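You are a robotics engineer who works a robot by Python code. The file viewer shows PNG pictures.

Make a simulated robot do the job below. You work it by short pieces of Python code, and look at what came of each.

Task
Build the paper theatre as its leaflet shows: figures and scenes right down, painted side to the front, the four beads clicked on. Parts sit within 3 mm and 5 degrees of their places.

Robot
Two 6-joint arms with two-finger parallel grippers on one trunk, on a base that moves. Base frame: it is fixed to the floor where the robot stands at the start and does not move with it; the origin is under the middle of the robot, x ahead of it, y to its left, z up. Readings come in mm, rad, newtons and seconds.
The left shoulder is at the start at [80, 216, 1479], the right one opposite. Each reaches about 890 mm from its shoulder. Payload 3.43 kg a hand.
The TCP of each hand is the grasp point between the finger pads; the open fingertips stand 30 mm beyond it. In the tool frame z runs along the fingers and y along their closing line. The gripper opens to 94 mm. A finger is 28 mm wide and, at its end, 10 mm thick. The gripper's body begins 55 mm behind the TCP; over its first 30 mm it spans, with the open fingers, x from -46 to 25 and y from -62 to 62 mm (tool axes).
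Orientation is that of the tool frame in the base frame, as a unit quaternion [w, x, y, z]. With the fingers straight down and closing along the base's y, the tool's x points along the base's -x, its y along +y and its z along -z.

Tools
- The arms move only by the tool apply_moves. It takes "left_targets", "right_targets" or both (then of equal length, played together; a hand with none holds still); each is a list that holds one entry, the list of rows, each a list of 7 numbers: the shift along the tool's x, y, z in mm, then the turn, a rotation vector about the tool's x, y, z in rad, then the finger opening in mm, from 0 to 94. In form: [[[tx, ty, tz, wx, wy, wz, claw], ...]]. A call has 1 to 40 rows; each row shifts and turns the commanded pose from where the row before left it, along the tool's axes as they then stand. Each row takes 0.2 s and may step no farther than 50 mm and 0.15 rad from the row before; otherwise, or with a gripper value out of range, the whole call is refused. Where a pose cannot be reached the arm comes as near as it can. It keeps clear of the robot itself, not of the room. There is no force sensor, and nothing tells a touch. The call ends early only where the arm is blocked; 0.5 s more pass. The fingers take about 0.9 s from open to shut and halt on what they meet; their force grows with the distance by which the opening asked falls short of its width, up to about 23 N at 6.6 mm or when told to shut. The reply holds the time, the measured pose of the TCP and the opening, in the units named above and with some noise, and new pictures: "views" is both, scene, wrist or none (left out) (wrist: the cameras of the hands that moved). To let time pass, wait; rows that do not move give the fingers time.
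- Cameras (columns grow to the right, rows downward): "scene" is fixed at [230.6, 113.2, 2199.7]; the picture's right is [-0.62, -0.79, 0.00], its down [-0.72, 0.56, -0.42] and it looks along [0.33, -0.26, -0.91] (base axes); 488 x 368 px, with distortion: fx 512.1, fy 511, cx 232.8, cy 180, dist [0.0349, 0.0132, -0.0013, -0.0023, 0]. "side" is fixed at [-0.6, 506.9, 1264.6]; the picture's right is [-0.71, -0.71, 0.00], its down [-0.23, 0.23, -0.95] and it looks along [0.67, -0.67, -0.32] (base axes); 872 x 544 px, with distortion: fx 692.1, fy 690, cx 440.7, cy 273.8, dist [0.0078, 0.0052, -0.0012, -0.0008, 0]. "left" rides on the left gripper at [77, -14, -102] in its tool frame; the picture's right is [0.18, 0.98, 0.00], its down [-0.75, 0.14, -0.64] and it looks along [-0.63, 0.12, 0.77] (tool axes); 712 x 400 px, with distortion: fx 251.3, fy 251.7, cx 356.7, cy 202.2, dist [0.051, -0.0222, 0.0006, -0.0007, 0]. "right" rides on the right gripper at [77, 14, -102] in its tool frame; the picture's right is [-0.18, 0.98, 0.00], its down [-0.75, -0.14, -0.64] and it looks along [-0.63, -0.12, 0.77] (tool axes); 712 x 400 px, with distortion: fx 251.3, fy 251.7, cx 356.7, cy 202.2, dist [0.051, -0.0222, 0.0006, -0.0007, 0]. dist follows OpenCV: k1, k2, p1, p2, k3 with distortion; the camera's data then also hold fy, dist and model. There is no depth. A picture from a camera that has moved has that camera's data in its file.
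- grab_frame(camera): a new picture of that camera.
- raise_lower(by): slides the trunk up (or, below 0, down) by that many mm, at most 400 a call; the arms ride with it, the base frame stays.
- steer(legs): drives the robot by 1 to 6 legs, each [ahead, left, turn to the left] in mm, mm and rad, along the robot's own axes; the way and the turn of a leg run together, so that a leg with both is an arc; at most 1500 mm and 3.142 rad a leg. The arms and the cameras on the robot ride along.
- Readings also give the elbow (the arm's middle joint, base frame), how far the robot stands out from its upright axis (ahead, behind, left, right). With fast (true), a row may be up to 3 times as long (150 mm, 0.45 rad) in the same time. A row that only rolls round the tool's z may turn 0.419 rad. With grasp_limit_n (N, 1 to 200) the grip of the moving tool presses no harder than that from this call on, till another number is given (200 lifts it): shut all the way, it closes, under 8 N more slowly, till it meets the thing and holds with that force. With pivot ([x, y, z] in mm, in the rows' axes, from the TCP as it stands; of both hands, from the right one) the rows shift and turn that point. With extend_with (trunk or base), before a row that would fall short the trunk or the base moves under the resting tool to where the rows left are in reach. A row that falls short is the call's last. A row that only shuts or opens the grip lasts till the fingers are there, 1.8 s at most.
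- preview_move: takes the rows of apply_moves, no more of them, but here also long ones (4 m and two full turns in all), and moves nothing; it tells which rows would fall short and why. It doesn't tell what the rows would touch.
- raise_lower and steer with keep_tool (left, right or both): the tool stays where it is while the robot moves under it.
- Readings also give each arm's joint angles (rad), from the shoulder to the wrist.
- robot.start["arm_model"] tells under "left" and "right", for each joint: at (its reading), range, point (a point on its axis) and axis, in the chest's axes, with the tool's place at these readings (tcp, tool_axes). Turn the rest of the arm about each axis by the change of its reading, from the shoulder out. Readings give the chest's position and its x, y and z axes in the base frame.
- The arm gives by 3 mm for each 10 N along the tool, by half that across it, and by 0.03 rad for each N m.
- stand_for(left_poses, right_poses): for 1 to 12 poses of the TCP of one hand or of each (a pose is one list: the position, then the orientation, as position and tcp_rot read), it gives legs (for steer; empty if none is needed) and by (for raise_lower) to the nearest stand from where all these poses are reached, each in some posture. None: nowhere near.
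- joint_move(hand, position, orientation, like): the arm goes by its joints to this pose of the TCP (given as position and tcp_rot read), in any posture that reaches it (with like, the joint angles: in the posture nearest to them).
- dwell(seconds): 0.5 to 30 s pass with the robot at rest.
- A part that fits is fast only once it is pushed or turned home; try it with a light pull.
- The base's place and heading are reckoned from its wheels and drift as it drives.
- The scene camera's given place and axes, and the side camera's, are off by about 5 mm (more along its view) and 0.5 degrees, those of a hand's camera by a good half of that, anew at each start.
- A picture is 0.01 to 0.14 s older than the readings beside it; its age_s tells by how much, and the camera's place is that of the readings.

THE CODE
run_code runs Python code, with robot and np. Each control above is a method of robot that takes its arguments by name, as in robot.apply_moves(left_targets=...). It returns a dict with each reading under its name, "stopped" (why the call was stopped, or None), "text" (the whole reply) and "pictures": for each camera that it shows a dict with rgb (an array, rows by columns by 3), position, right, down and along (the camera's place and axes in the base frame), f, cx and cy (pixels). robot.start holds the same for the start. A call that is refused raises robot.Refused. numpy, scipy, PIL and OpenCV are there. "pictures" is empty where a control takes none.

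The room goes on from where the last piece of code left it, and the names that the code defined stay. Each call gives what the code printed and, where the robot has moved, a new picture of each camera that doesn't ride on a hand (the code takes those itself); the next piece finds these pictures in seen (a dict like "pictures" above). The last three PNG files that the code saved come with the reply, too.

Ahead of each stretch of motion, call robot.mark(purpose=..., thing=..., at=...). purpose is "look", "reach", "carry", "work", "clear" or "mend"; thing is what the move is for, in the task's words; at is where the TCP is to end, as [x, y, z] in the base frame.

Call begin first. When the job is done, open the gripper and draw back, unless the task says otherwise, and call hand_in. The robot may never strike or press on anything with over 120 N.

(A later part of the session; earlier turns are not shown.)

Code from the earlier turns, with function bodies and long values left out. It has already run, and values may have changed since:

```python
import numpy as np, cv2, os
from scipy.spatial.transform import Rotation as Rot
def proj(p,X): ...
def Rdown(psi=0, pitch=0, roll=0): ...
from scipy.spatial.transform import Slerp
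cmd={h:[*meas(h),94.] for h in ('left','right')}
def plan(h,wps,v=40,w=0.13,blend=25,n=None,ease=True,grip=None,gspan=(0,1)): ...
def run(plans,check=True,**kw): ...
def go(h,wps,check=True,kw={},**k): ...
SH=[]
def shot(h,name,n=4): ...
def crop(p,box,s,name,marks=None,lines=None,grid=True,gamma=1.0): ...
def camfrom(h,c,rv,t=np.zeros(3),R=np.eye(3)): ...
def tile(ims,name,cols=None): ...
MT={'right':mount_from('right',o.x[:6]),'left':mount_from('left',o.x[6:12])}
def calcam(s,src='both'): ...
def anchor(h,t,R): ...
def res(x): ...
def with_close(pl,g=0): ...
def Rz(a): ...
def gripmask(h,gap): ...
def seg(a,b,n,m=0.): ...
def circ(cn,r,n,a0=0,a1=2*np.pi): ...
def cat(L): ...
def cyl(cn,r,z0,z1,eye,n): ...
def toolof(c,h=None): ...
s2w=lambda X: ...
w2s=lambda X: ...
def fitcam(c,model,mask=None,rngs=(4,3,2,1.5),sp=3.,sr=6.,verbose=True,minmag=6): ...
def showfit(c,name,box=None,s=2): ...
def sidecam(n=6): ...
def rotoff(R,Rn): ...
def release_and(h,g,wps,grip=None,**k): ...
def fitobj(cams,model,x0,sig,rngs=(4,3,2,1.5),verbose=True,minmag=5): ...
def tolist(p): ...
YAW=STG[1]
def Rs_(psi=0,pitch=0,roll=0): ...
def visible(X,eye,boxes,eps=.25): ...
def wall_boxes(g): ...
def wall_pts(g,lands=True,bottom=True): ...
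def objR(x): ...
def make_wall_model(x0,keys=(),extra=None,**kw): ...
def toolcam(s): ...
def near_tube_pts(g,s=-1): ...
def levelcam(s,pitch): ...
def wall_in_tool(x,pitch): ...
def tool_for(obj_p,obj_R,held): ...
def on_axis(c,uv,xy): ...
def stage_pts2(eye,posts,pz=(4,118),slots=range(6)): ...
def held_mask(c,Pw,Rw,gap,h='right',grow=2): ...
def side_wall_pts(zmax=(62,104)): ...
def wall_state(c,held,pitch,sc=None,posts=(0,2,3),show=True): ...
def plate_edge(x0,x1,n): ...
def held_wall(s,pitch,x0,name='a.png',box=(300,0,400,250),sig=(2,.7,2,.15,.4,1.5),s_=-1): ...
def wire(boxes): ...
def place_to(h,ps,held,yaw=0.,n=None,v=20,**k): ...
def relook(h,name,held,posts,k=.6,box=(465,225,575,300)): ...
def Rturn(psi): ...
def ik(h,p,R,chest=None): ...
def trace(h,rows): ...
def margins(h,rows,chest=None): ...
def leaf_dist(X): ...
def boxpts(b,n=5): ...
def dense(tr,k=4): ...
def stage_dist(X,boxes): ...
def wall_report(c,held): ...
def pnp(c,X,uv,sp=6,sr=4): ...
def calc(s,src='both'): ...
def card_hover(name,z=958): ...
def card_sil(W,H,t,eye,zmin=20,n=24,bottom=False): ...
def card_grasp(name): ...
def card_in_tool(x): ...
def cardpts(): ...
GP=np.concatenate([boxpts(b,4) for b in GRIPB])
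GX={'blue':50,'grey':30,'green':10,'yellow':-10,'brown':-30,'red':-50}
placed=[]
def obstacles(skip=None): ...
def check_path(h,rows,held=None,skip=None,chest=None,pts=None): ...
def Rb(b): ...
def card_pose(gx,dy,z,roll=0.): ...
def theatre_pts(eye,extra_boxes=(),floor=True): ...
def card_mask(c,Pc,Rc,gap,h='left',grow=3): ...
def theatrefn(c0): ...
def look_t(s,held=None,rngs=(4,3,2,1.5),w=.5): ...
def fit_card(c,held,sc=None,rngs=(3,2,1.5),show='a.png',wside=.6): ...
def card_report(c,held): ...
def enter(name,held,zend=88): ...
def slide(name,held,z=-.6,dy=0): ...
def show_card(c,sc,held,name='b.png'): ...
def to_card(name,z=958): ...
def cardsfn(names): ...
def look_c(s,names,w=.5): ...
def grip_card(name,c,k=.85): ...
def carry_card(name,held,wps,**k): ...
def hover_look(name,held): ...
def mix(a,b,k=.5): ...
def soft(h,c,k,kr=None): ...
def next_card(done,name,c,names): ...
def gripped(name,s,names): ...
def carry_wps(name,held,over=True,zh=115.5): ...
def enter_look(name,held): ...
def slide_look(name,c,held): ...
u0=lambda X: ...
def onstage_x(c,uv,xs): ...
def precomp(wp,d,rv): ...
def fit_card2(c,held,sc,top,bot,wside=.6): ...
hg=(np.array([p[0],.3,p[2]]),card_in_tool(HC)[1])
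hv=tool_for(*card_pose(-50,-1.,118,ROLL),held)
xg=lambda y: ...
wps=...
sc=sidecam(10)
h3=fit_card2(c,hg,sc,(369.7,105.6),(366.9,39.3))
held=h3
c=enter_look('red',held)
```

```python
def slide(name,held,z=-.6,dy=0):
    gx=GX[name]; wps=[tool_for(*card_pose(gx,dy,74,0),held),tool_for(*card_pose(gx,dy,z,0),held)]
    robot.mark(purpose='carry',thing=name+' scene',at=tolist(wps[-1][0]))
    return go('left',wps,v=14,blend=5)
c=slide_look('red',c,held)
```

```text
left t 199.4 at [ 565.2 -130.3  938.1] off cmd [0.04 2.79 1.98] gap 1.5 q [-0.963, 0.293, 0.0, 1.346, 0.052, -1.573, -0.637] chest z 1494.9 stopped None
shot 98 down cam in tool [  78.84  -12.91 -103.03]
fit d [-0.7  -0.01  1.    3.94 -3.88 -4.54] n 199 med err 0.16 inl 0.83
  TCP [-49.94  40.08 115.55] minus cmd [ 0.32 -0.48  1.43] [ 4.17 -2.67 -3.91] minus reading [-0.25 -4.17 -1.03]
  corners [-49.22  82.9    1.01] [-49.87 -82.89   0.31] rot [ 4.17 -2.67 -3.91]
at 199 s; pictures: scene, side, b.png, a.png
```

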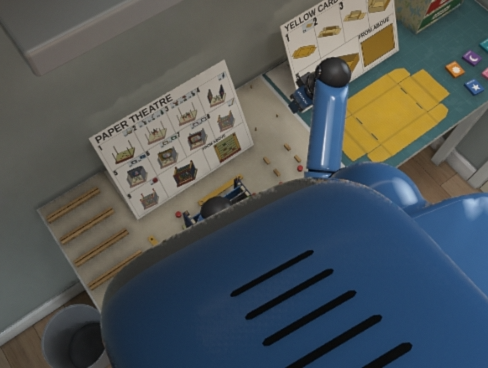

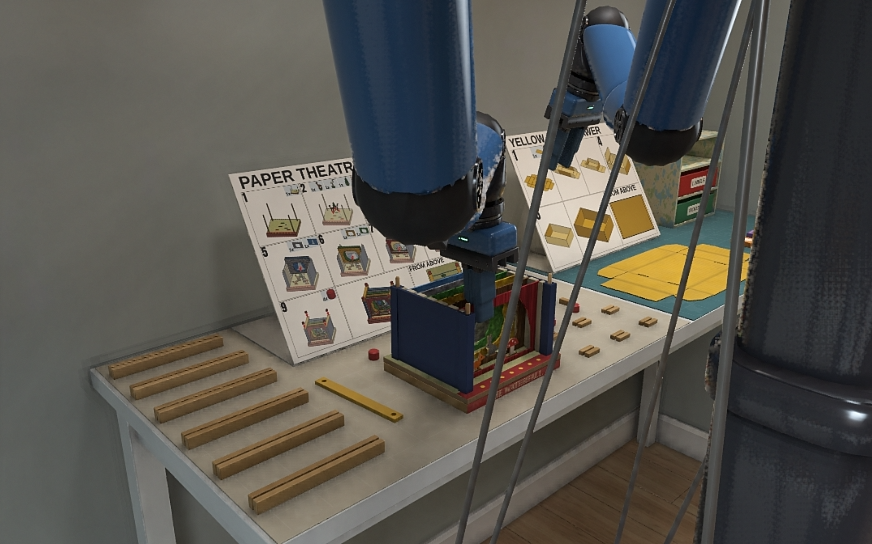

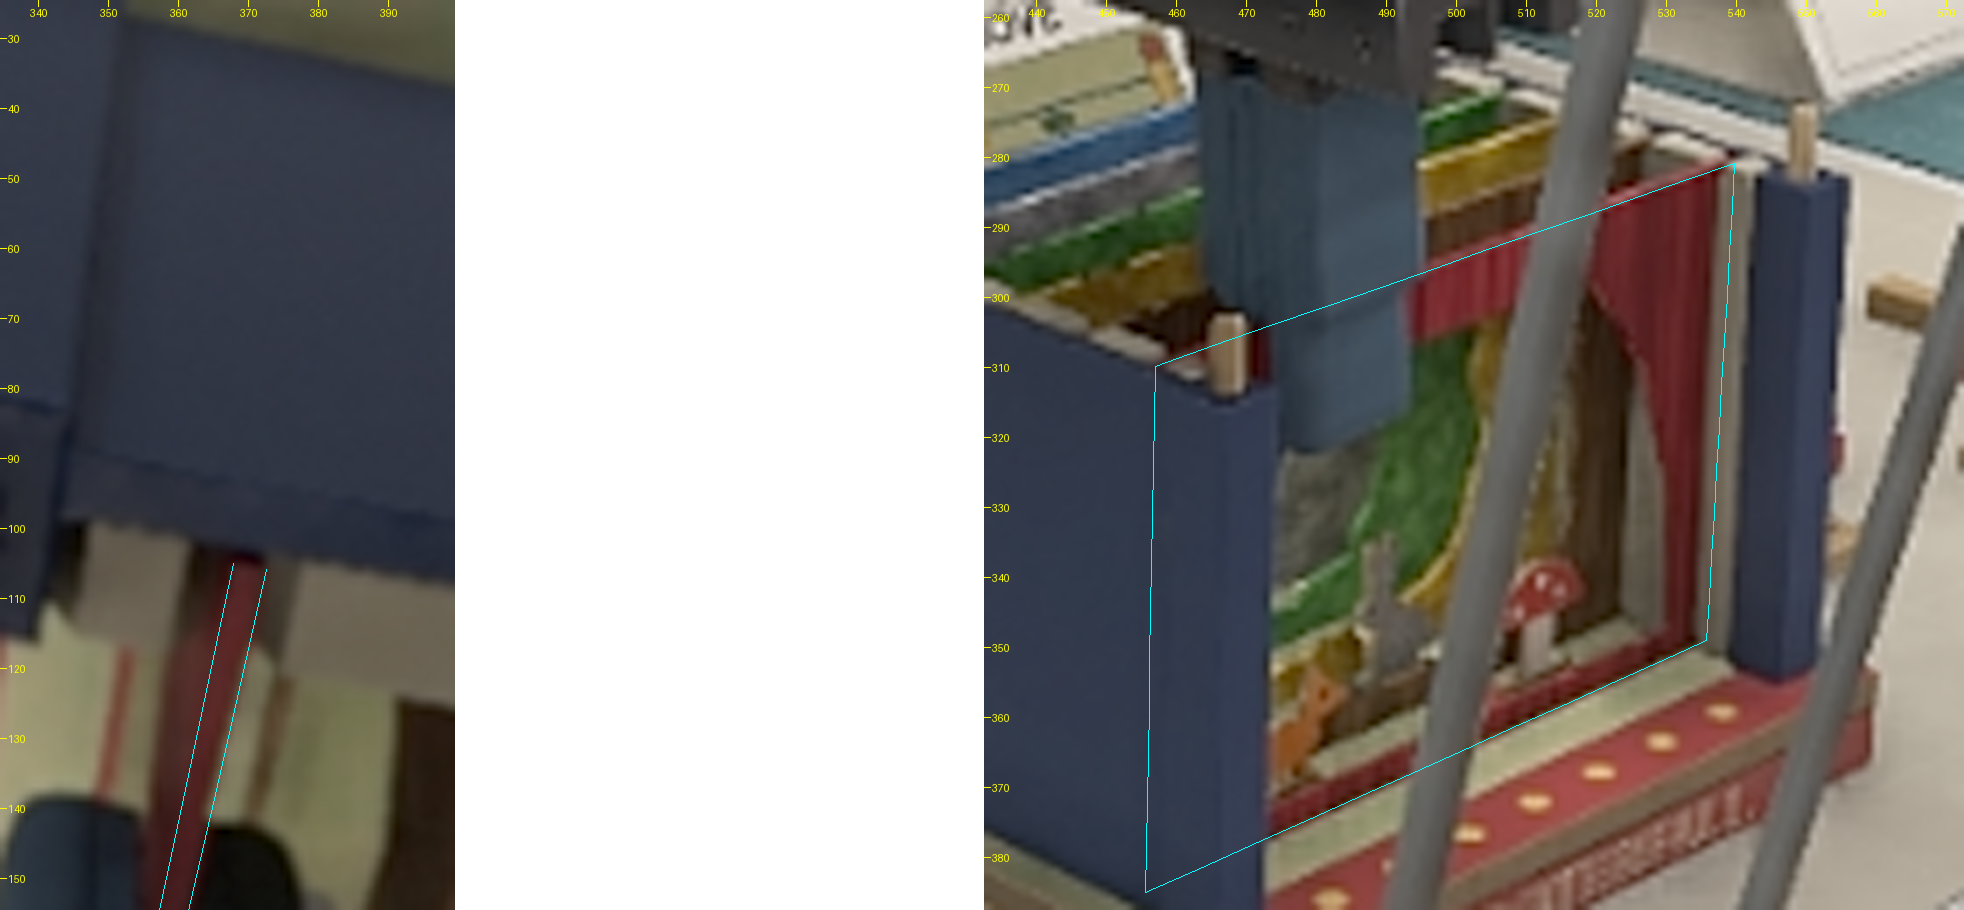

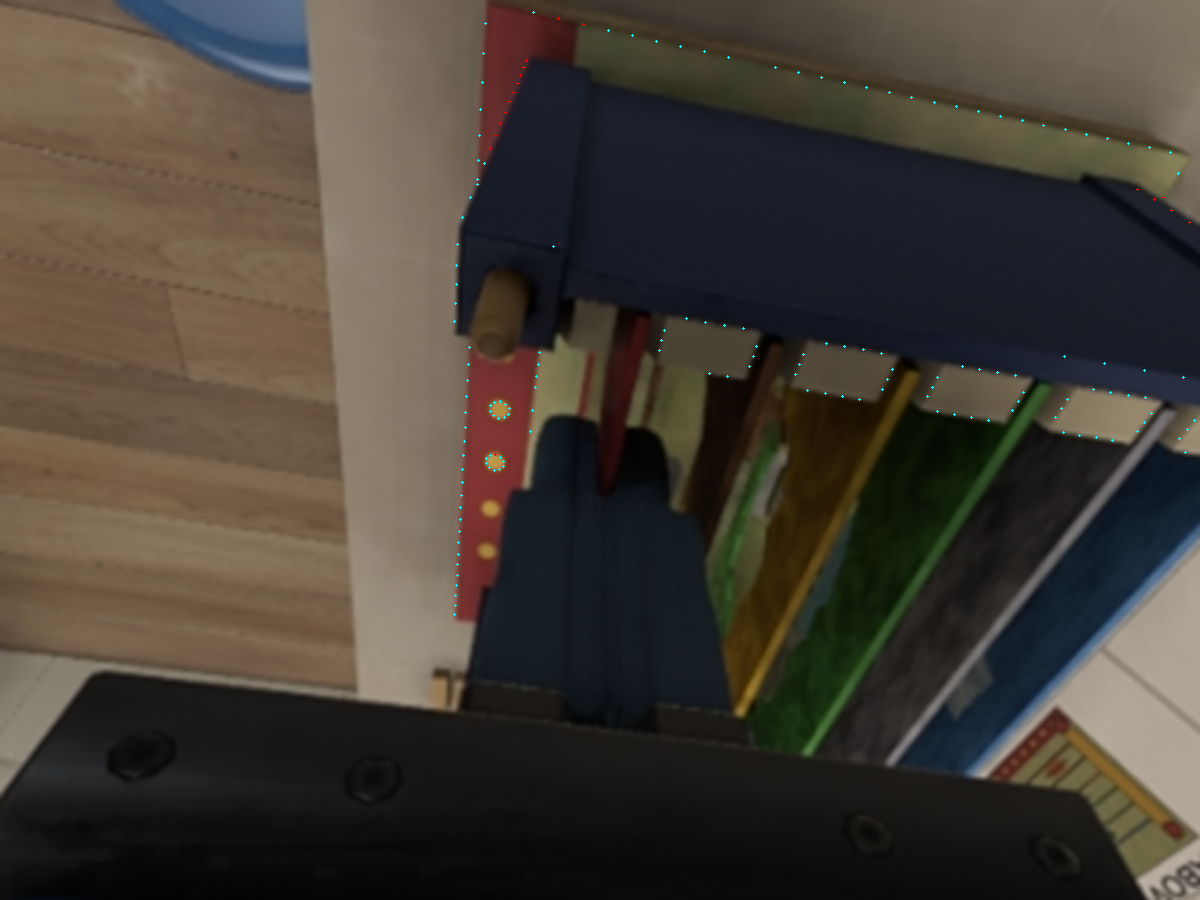

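```python
cRed=c
RG=dict(L=150.,W=14.,T=5.,r=3.5,px=68.)
def rail_pts(g,eye,holes=(1,-1),n=30):
    """frame: origin bottom centre, x along"""
    L_,W_,T_=g['L']/2,g['W']/2,g['T']; Ls=[]
    for s_ in(1,-1):
        seen_side=eye[1]*s_>W_; Ls.append(seg([-L_+2,s_*W_,0 if seen_side else T_],[L_-2,s_*W_,0 if seen_side else T_],n))
        if seen_side and eye[1]*s_>W_+.35*eye[2]: Ls.append(seg([-L_+2,s_*W_,T_],[L_-2,s_*W_,T_],n))
        seen_end=eye[0]*s_>L_; Ls.append(seg([s_*L_,-W_+1.5,0 if seen_end else T_],[s_*L_,W_-1.5,0 if seen_end else T_],6))
    for s_ in holes: Ls.append(circ([s_*g['px'],0,T_],g['r'],16))
    return cat(Ls)
def rail_model(keys=()):
    def f(x,c):
        g=dict(RG); g.update(dict(zip(keys,x[4:]))); R=Rz(np.radians(x[3])); X,T=rail_pts(g,(c['position']-x[:3])@R); return X@R.T+x[:3],T@R.T
    return f
sc=sidecam(12); keys=('L','W','T','r','px')
cams=[(sc,None)]+[(SH[i]['vis'],gripmask('left',24)) for i in(71,89,94)]
x=fitobj(cams,rail_model(keys),[660.5,3.8,800.7,4.2,150,14,5,3.5,68],[3,3,.3,1,1,1,1,.5,.3])
tile([showfit(sc,None,(305,370,415,430),8),showfit(SH[71]['vis'],None,(100,160,250,220),6)],'a.png',cols=1)
cams=[(SH[i]['vis'],gripmask('left',2)) for i in(68,73,74,79,80,86,87)]
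x1=fitobj(cams,rail_model(keys),[731,-239,800.7,87.7,150,14,5,3.5,68],[3,3,.3,1,1,1,1,.5,.3]); showfit(SH[74]['vis'],'b.png',(370,60,450,190),7)
```

```text
obj [658.49   2.93 800.96   4.62 140.56  15.47   5.59   3.17  68.37] n 421 med 0.19 inl 0.83
obj [ 731.19 -239.99  805.63   87.82  155.33   15.53    0.06    3.23   67.97] n 749 med 0.13 inl 0.98
at 199 s; pictures: a.png, b.png
```

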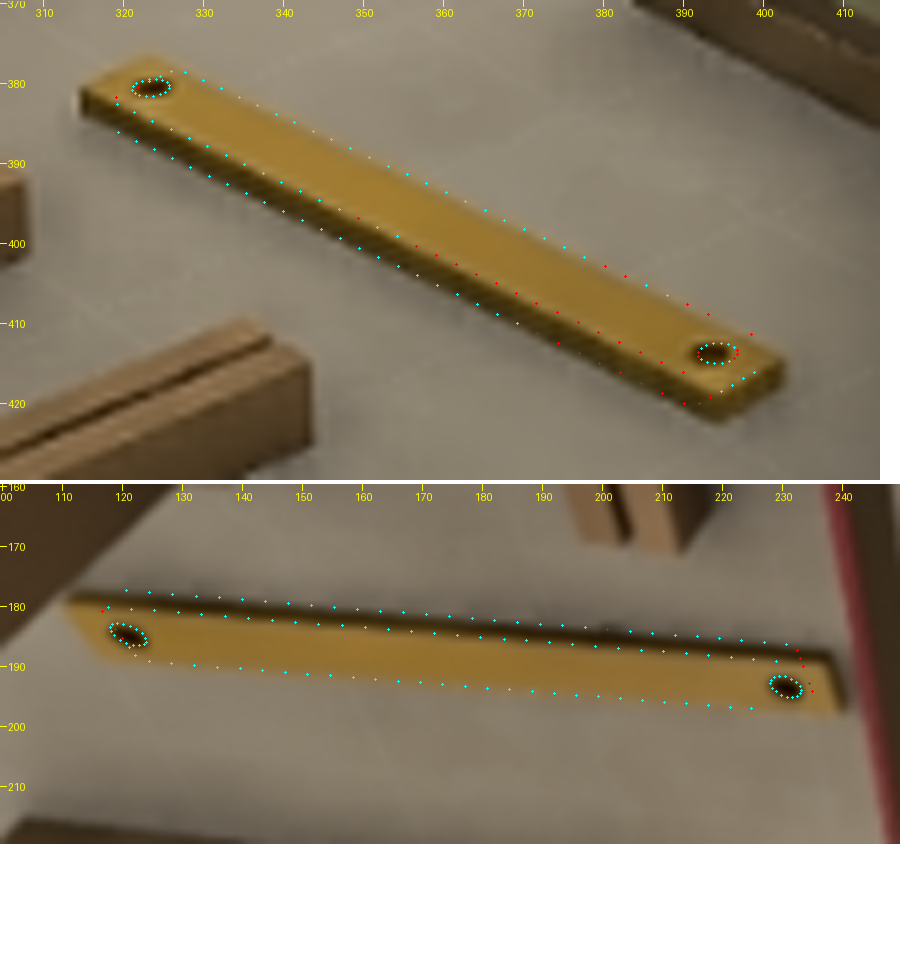

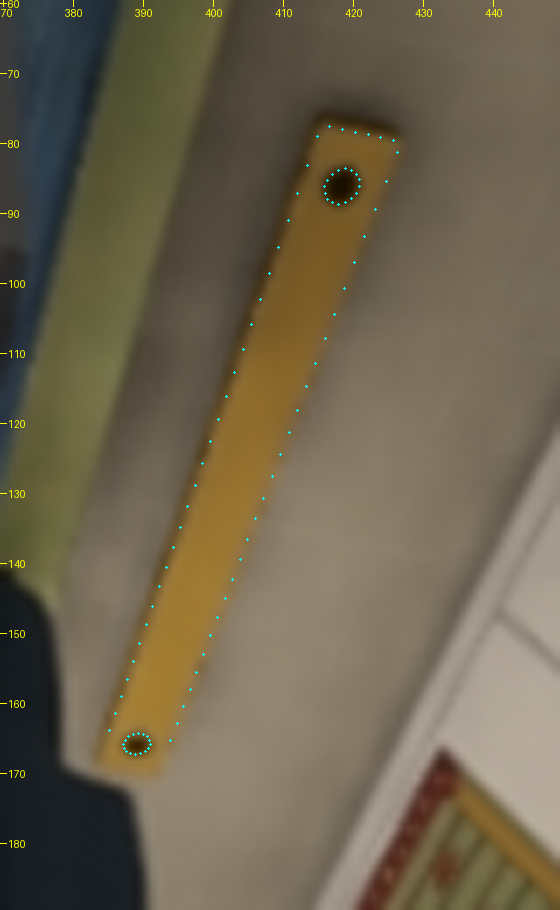

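```python
RG.update(L=155.5,W=15.4,T=5.,r=3.3)
RAIL={1:np.array([731.2,-240.,800.7,87.8]),2:np.array([659.3,3.2,800.7,4.4])}
soft('left',cRed,.6,.5); placed.append('red')
p,R=cmd['left'][:2]; R2g=Rdown(np.radians(RAIL[2][3]))
g2=RAIL[2][:3]+Rz(np.radians(RAIL[2][3]))@[-8,0,0]+[0,0,31.2]
Rmid=Slerp([0,1],Rot.from_matrix([R,R2g]))
wps=[(p+[0,0,58],R),(np.array([615,-30,1000]),Rmid(.55).as_matrix()),(np.array([g2[0]-4,g2[1]+4,950]),Rmid(.95).as_matrix()),(g2+[0,0,36],R2g)]
g=cmd['left'][2]; cmd['left'][2]=8; pl=plan('left',wps,grip=32,gspan=(.25,.6),blend=20,w=.14); cmd['left'][2]=g
print(len(pl[0])); check_path('left',pl[0]); print(robot.preview_move(left_targets=[pl[0]])['text']); print(GP.min(0),GP.max(0))
for p_,R_ in trace('left',pl[0]): print(p_,round(float(stage_dist(GP@R_.T+p_,obstacles()[0]+[[-51,51,-83,83,0,108]])),1))
```

```text
17
q6 [1.63 1.71 1.75 1.77 1.78 1.8  1.81 1.82 1.82 1.81 1.78 1.76 1.72 1.67 1.58 1.48 1.43]
d max 606.094149866376
hand theatre 21 (row 2, end 34) scenes 999 leaflet 135
every row is in reach
[ -46.  -52. -135.] [105.  52.  30.]
[ 565.34 -133.39  957.94] 0.0
[ 566.22 -131.55  985.8 ] 24.8
[ 572.3  -118.9   995.47] 23.8
[ 579.88 -103.12  996.45] 20.8
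[587.04 -88.2  997.17] 24.9
[594.21 -73.28 997.9 ] 33.7
[601.38 -58.37 998.62] 37.6
[608.35 -43.95 999.12] 41.8
[615.02 -32.09 996.3 ] 45.9
[621.86 -22.37 989.15] 48.9
[628.46 -14.77 979.18] 52.0
[634.87  -7.51 969.26] 58.2
[642.25   0.71 956.65] 67.8
[647.37   5.43 939.18] 65.6
[649.29   4.62 909.74] 48.2
[650.68   3.23 881.21] 35.4
[651.32   2.59 867.9 ] 34.2
at 199 s; pictures: scene, side
```

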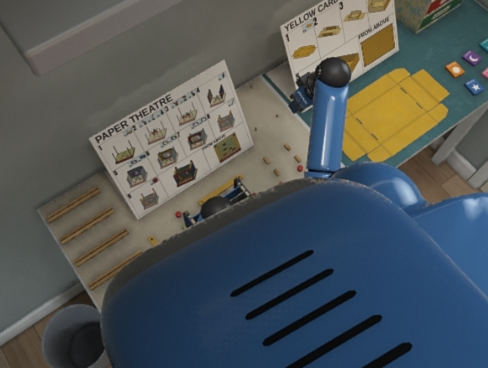

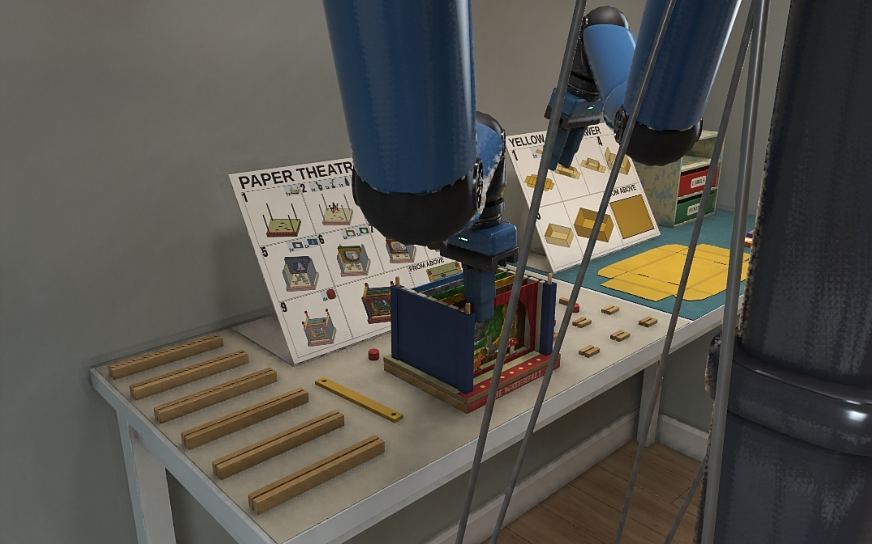

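```python
robot.mark(purpose='reach',thing='rail',at=tolist(wps[-1][0]))
r=release_and('left',8,wps,grip=32,gspan=(.25,.6),blend=20,w=.14)
s=shot('left','rail2 hover',n=5); c=look_t(s); m=gripmask('left',32)
x=fitobj([(c,m)],rail_model(),RAIL[2],[3,3,.2,1]); showfit(c,'a.png',(200,0,712,300),2.5); showfit(c,'b.png',(330,0,400,260),4)
```

```text
left t 203.8 at [652.    4.2 867.7] off cmd [ 0.68  1.61 -0.2 ] gap 31.7 q [-0.641, 0.251, 0.0, 1.185, 0.002, -1.44, 0.716] chest z 1494.9 stopped None
shot 99 rail2 hover cam in tool [  76.74  -13.98 -103.3 ]
code20:31: RuntimeWarning: invalid value encountered in cast
  if mask is not None: ok&=~mask[np.clip(np.round(uv[:,1]).astype(int),0,H-1),np.clip(np.round(uv[:,0]).astype(int),0,W-1)]
fit d [-0.42  0.24  0.08  0.63 -0.31 -4.42] n 36 med err 0.03 inl 0.89
  TCP [ 33.11 176.71  45.75] minus cmd [ 0.9  -1.82 -0.15] [ 1.05  1.67 -4.15] minus reading [ 0.03 -3.52 -0.62]
obj [658.3    3.72 801.49   3.99] n 104 med 0.13 inl 0.84
at 204 s; pictures: scene, side, a.png, b.png
```

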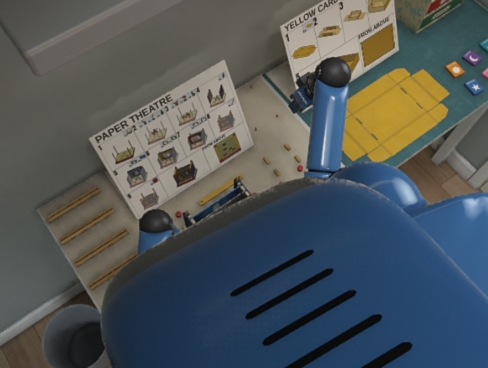

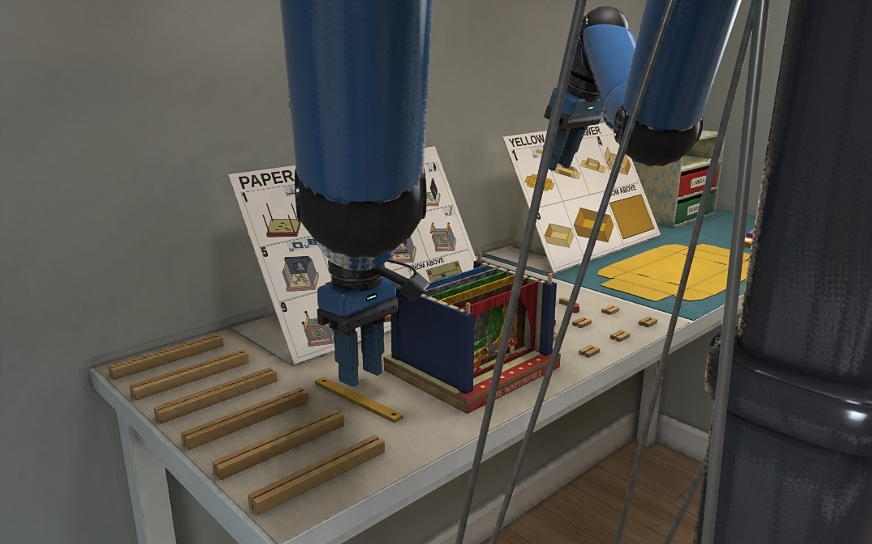

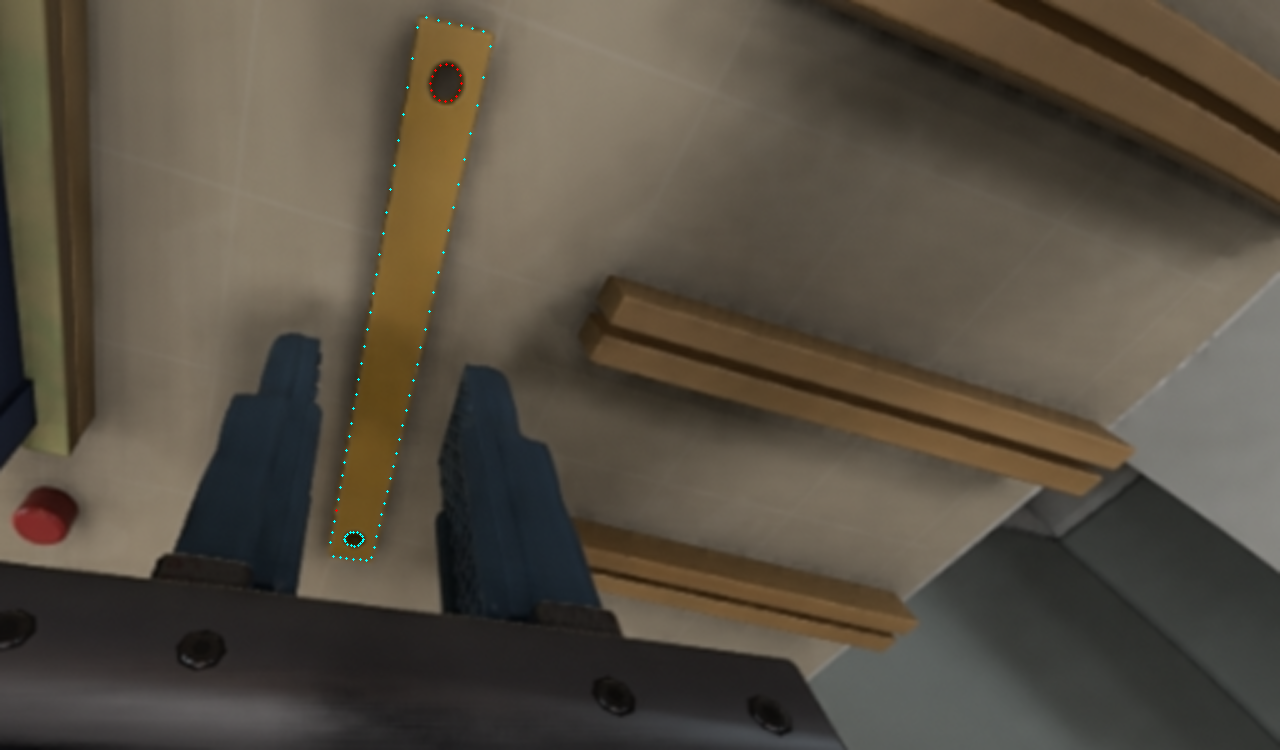

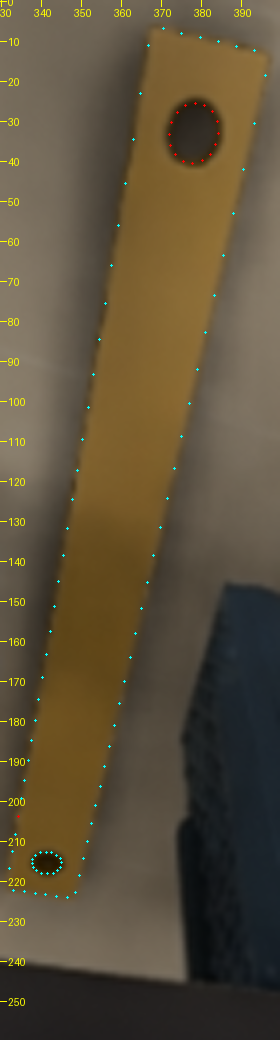

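```python
x=fitobj([(c,m)],rail_model(('L','W','r')),[*RAIL[2],155.5,15.4,3.6],[3,3,2,1,1,1,.5]); showfit(c,'b.png',(330,0,400,260),4)
print('rail top below TCP',c['tool'][0][2]-(x[2]+5))
sc=sidecam(12); xs=fitobj([(sc,None)],rail_model(('T',)),[*x[:2],800.7,x[3],5],[1,1,2,.3,1]); showfit(sc,'a.png',(305,330,415,430),8)
```

```text
obj [658.18   3.66 801.86   3.98 155.3   15.42   3.73] n 104 med 0.10 inl 0.93
rail top below TCP 60.88728083810474
obj [659.13   3.69 800.82   4.12   5.7 ] n 133 med 0.10 inl 0.95
at 204 s; pictures: b.png, a.png
```

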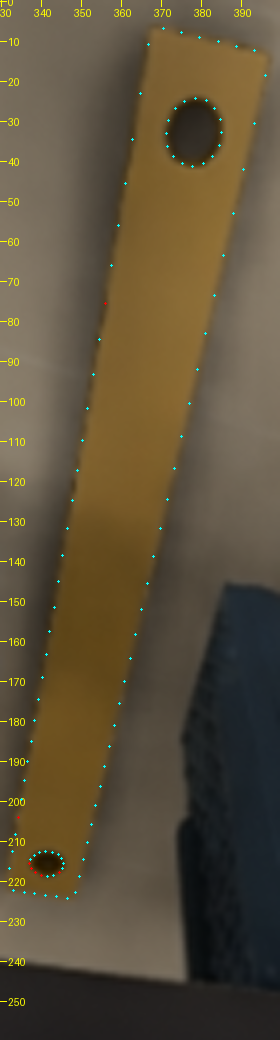

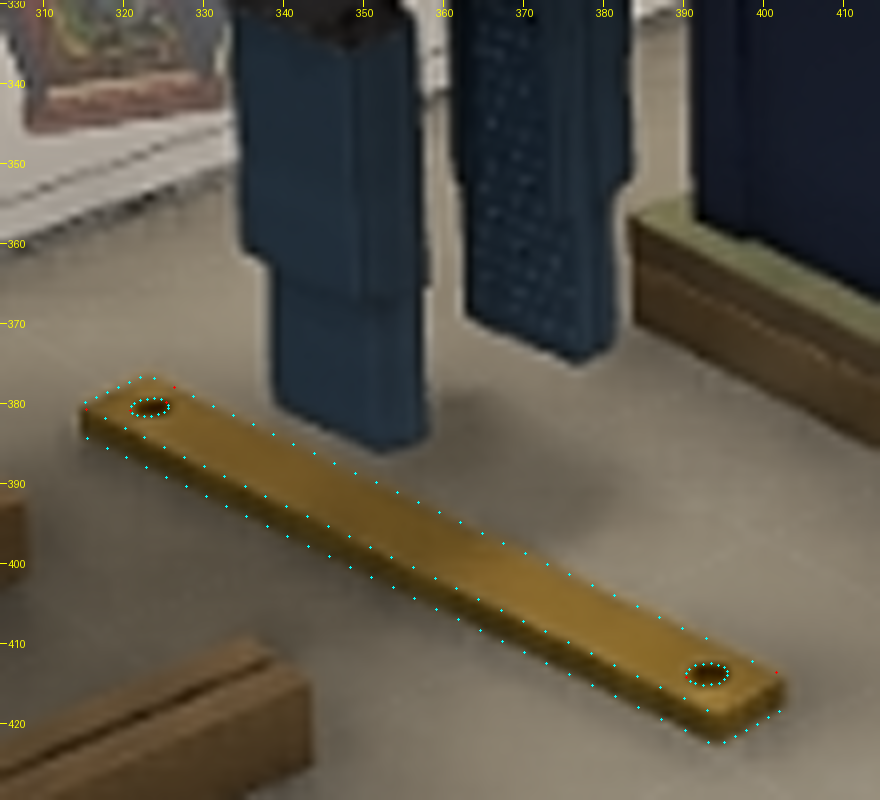

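```python
RG.update(L=155.4,W=15.4,T=5.5,r=3.75)
xr=np.array([x[0],x[1],x[2]+5-5.5,x[3]]); soft('left',c,.8,.7)
R2g=Rdown(np.radians(xr[3])); g2=xr[:3]+Rz(np.radians(xr[3]))@[-8,0,0]+[0,0,30.9]
robot.mark(purpose='reach',thing='rail',at=tolist(g2))
r=run({'left':with_close(plan('left',[(g2,R2g)],v=11,grip=24,gspan=(.5,1)))})
s=shot('left','rail2 gripped',n=5)
def rail_in_tool_model(x,c):
    # x: rail origin in tool (3), turn about the rail's x, y, z in mrad
    R=np.diag([-1.,1,-1])@Rot.from_rotvec(x[3:6]/1000).as_matrix(); X,T=rail_pts(RG,(c['position']-x[:3])@R,n=60); return X@R.T+x[:3],T@R.T
def held_rail(s,x0,sig=(2,.7,2,3,10,4),name='a.png'):
    cc=camfrom(s['hand'],*MT[s['hand']]); cc['rgb']=s['rgb']; m=gripmask(s['hand'],s['gap'])
    x=fitobj([(cc,m)],rail_in_tool_model,x0,sig); showfit(cc,name,(300,0,420,260),5)
    return x,(x[:3],np.diag([-1.,1,-1])@Rot.from_rotvec(x[3:6]/1000).as_matrix())
xh,held=held_rail(s,[-8,0,30.9,0,0,0]); crop(sidecam(6),(305,340,415,430),8,'b.png')
```

```text
left t 206.1 at [649.5   7.2 834.4] off cmd [-0.7   4.09  2.14] gap 15.0 q [-0.641, 0.272, 0.0, 1.042, 0.002, -1.314, 0.714] chest z 1494.9 stopped None
shot 100 rail2 gripped cam in tool [  76.57  -13.83 -100.95]
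obj [ -9.45  -0.04  30.24  -0.28 -22.39  -1.58] n 69 med 0.11 inl 0.96
at 206 s; pictures: scene, side, a.png, b.png
```

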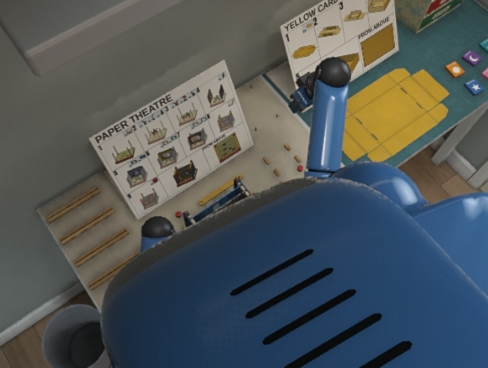

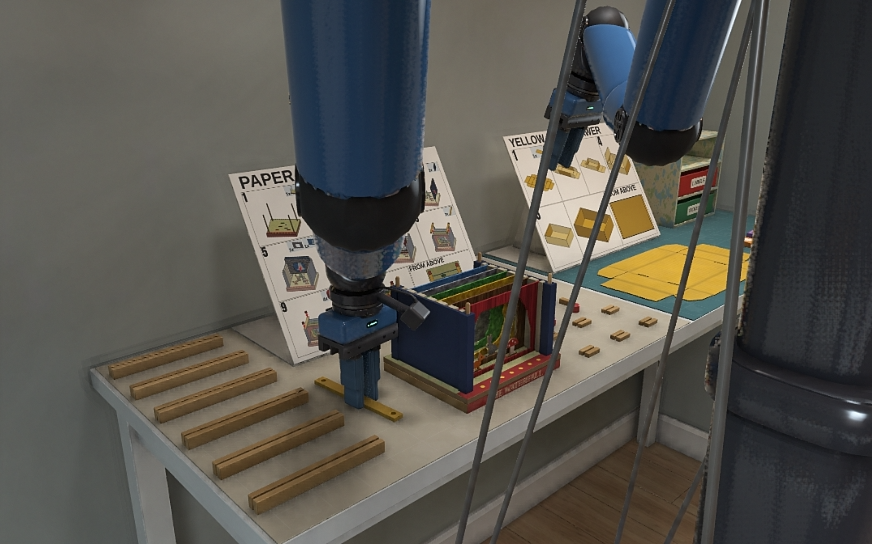

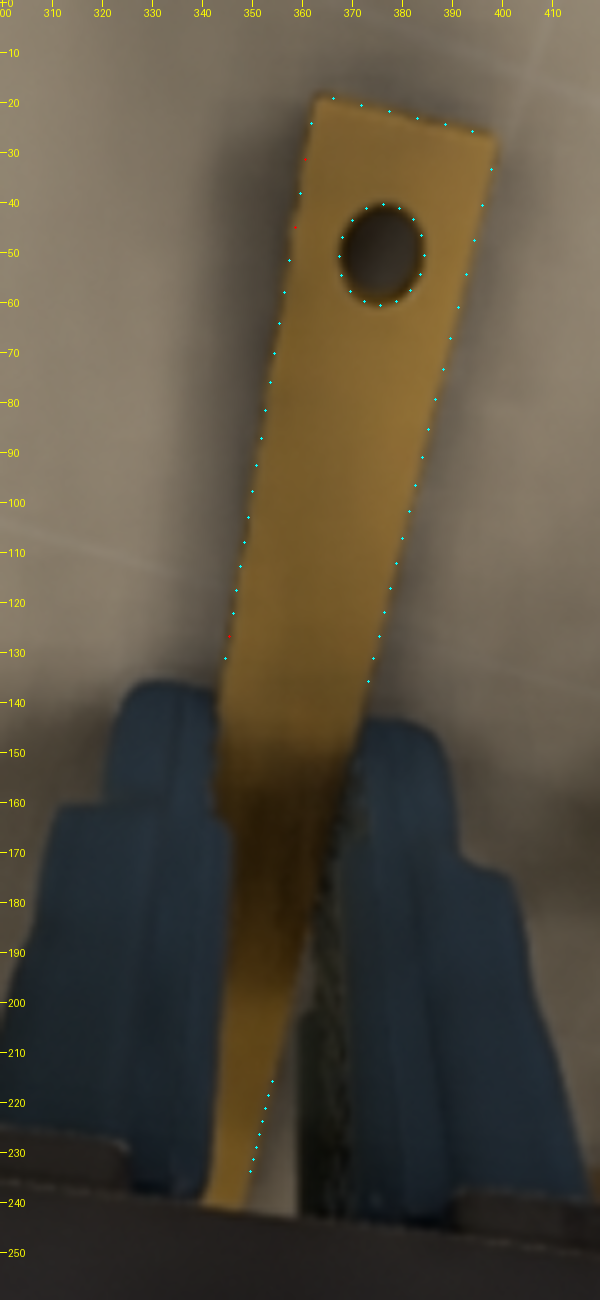

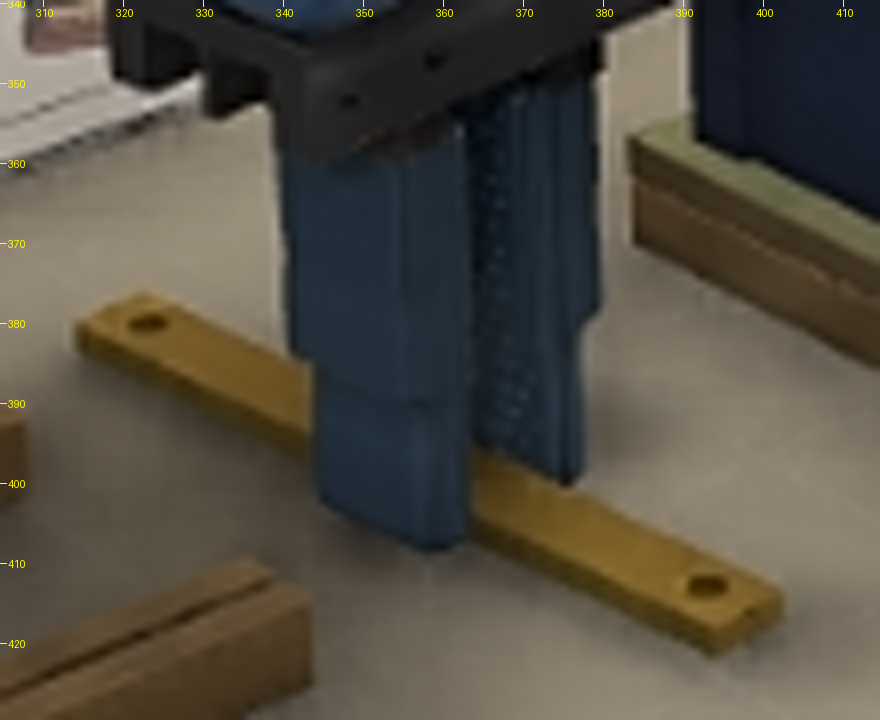

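```python
held=(np.array([-9.4,0,31.5]),np.diag([-1.,1,-1]))
c1=calc(s); cmd['left'][0]=cmd['left'][0]+.4*(c1['tool'][0]-cmd['left'][0])
def rail_pose(sy,z,dx=0,dy=0,pitch=0.): return s2w([dx,sy*82.9+dy,z]),Rz(YAW)@Rot.from_rotvec([0,pitch,0]).as_matrix()
railpts=np.array([[x_,y_,0] for x_ in np.linspace(-77.7,77.7,32) for y_ in(-7.7,0,7.7)])
hv=tool_for(*rail_pose(1,133),held); p,R=cmd['left'][:2]
wps=[(p+[0,0,40],R),(np.array([630,-28,990]),hv[1]),(hv[0]+[0,10,10],hv[1]),hv]
pl=plan('left',wps,v=36,blend=25); check_path('left',pl[0],held,pts=railpts)
robot.mark(purpose='carry',thing='rail',at=tolist(hv[0])); r=run({'left':pl})
s=shot('left','rail2 over posts',n=6); crop(s,(156,0,556,300),3,'a.png',gamma=.8); sc=sidecam(10); crop(sc,(370,230,500,340),8,'b.png')
```

```text
q6 [1.38 1.5  1.61 1.72 1.8  1.82 1.8  1.78]
d max 616.4583174517213
held theatre 8 (row 7, end 8) scenes 999 leaflet 62
hand theatre 24 (row 7, end 24) scenes 999 leaflet 133
left t 208.2 at [605.5 -87.3 988. ] off cmd [-1.65  4.58  1.5 ] gap 15.0 q [-0.862, 0.309, 0.0, 1.482, 0.003, -1.789, 0.841] chest z 1494.9 stopped None
shot 101 rail2 over posts cam in tool [  76.18  -14.73 -102.49]
at 208 s; pictures: scene, side, a.png, b.png
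```

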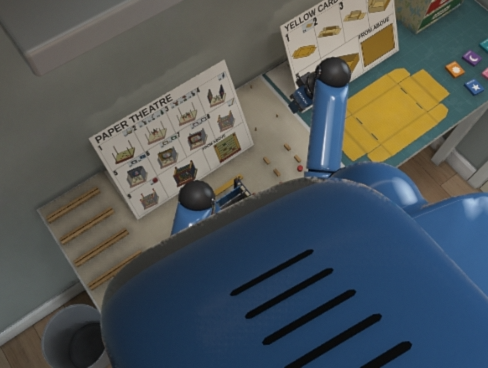

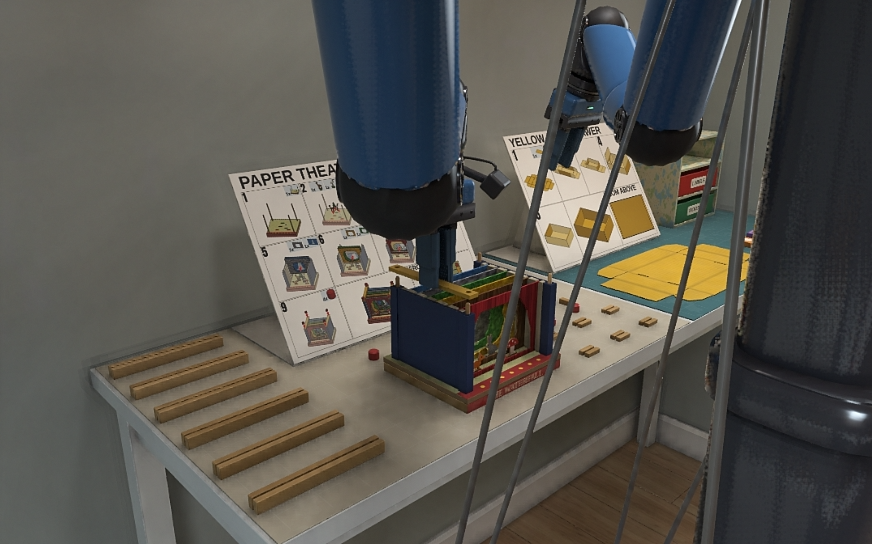

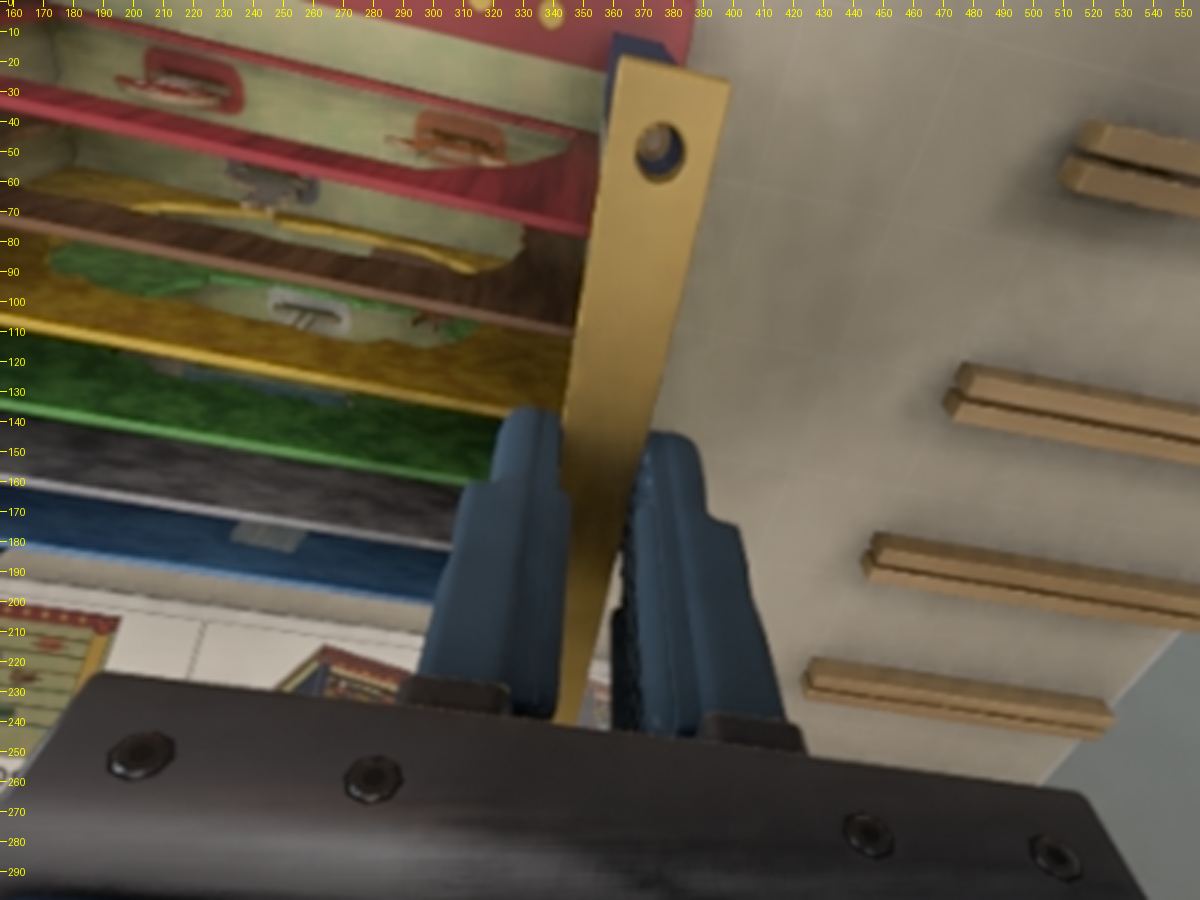

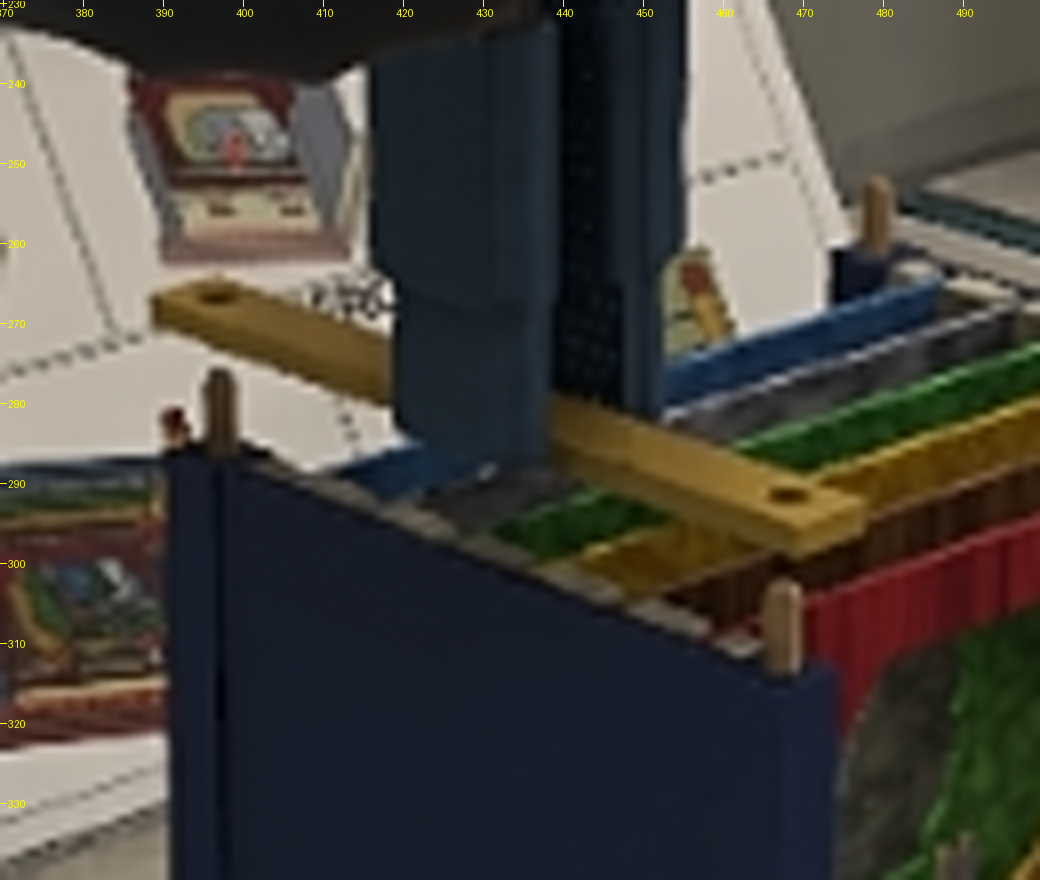

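```python
rails_on=[]
def theatre_pts2(eye):
    eb=[[GX[k]-1,GX[k]+1,-83,83,0,107.6] for k in GX]+[[-77.7,77.7,sy*82.9-7.7,sy*82.9+7.7,110.2,115.7] for sy in rails_on]
    X,T=theatre_pts(eye,eb); L=[(X,T)]
    for k,gx in GX.items():
        for e in(1,-1): L.append(seg([gx+e,-74,107.6],[gx+e,74,107.6],14))
    for sx in(1,-1):
        for sy in(1,-1): L.append(cyl([sx*67.9,sy*82.9],3,116.5 if sy in rails_on else 112,122.5,eye,4))
    for sy in rails_on:
        o=np.array([0,sy*82.9,110.2]); Xr,Tr=rail_pts(RG,eye-o,holes=()); L.append((Xr+o,Tr))
    X,T=cat(L); B=[[-75,75,76.9,87.8,0,110.2],[-75,75,-87.8,-76.9,0,110.2]]+eb; v=visible(X,eye,B,.3); return X[v],T[v]
def hull_mask(c,X,grow=3):
    mm=np.zeros((400,712),np.uint8); cv2.fillConvexPoly(mm,cv2.convexHull(np.round(proj(c,X)).astype(np.int32)),1)
    return cv2.dilate(mm,np.ones((2*grow+1,2*grow+1),np.uint8))>0
def look2(s,heldpts=None,w=.5,rngs=(4,3,2,1.5)):
    h=s['hand']; c1=calc(s); t=w*cmd[h][0]+(1-w)*c1['tool'][0]; R=Rot.from_matrix([cmd[h][1],c1['tool'][1]]).mean().as_matrix()
    c=camfrom(h,*MT[h],t,R); c.update(rgb=s['rgb'],hand=h); m=gripmask(h,s['gap'])
    if heldpts is not None: m=m|hull_mask(c,heldpts@R.T+t)
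    def f(c): X,T=theatre_pts2(w2s(c['position'])); return s2w(X),T@Rz(YAW).T
    c=fitcam(c,f,m,rngs=rngs,sp=2,sr=4,minmag=4); c['hand']=h; c['tool']=toolof(c); s['vis']=c
    print('  TCP',w2s(c['tool'][0]),'minus cmd',(c['tool'][0]-cmd[h][0])@Rz(YAW),rotoff(c['tool'][1],cmd[h][1]),'minus reading',c['tool'][0]-calcam(s)['tool'][0]); return c
railbox=np.array([[x_,y_,z_] for x_ in(-77.7,0,77.7) for y_ in(-7.7,7.7) for z_ in(0,5.5)])
c=look2(s,railbox@held[1].T+held[0]); showfit(c,'a.png',(0,0,480,260),3)
crop(s,(355,30,395,70),20,'b.png',gamma=.8,lines=[proj(c,s2w(circ([-67.9,82.9,z_],r_,25)[0])) for z_,r_ in((125,2),(124,3))])
```

```text
fit d [-2.38 -0.11 -1.01  0.09 -5.82  3.92] n 277 med err 0.29 inl 0.66
  TCP [-11.09  82.5  164.32] minus cmd [-1.69 -0.4  -0.18] [-1.53 -4.66  8.72] minus reading [-0.45 -4.53 -1.92]
at 208 s; pictures: a.png, b.png
```

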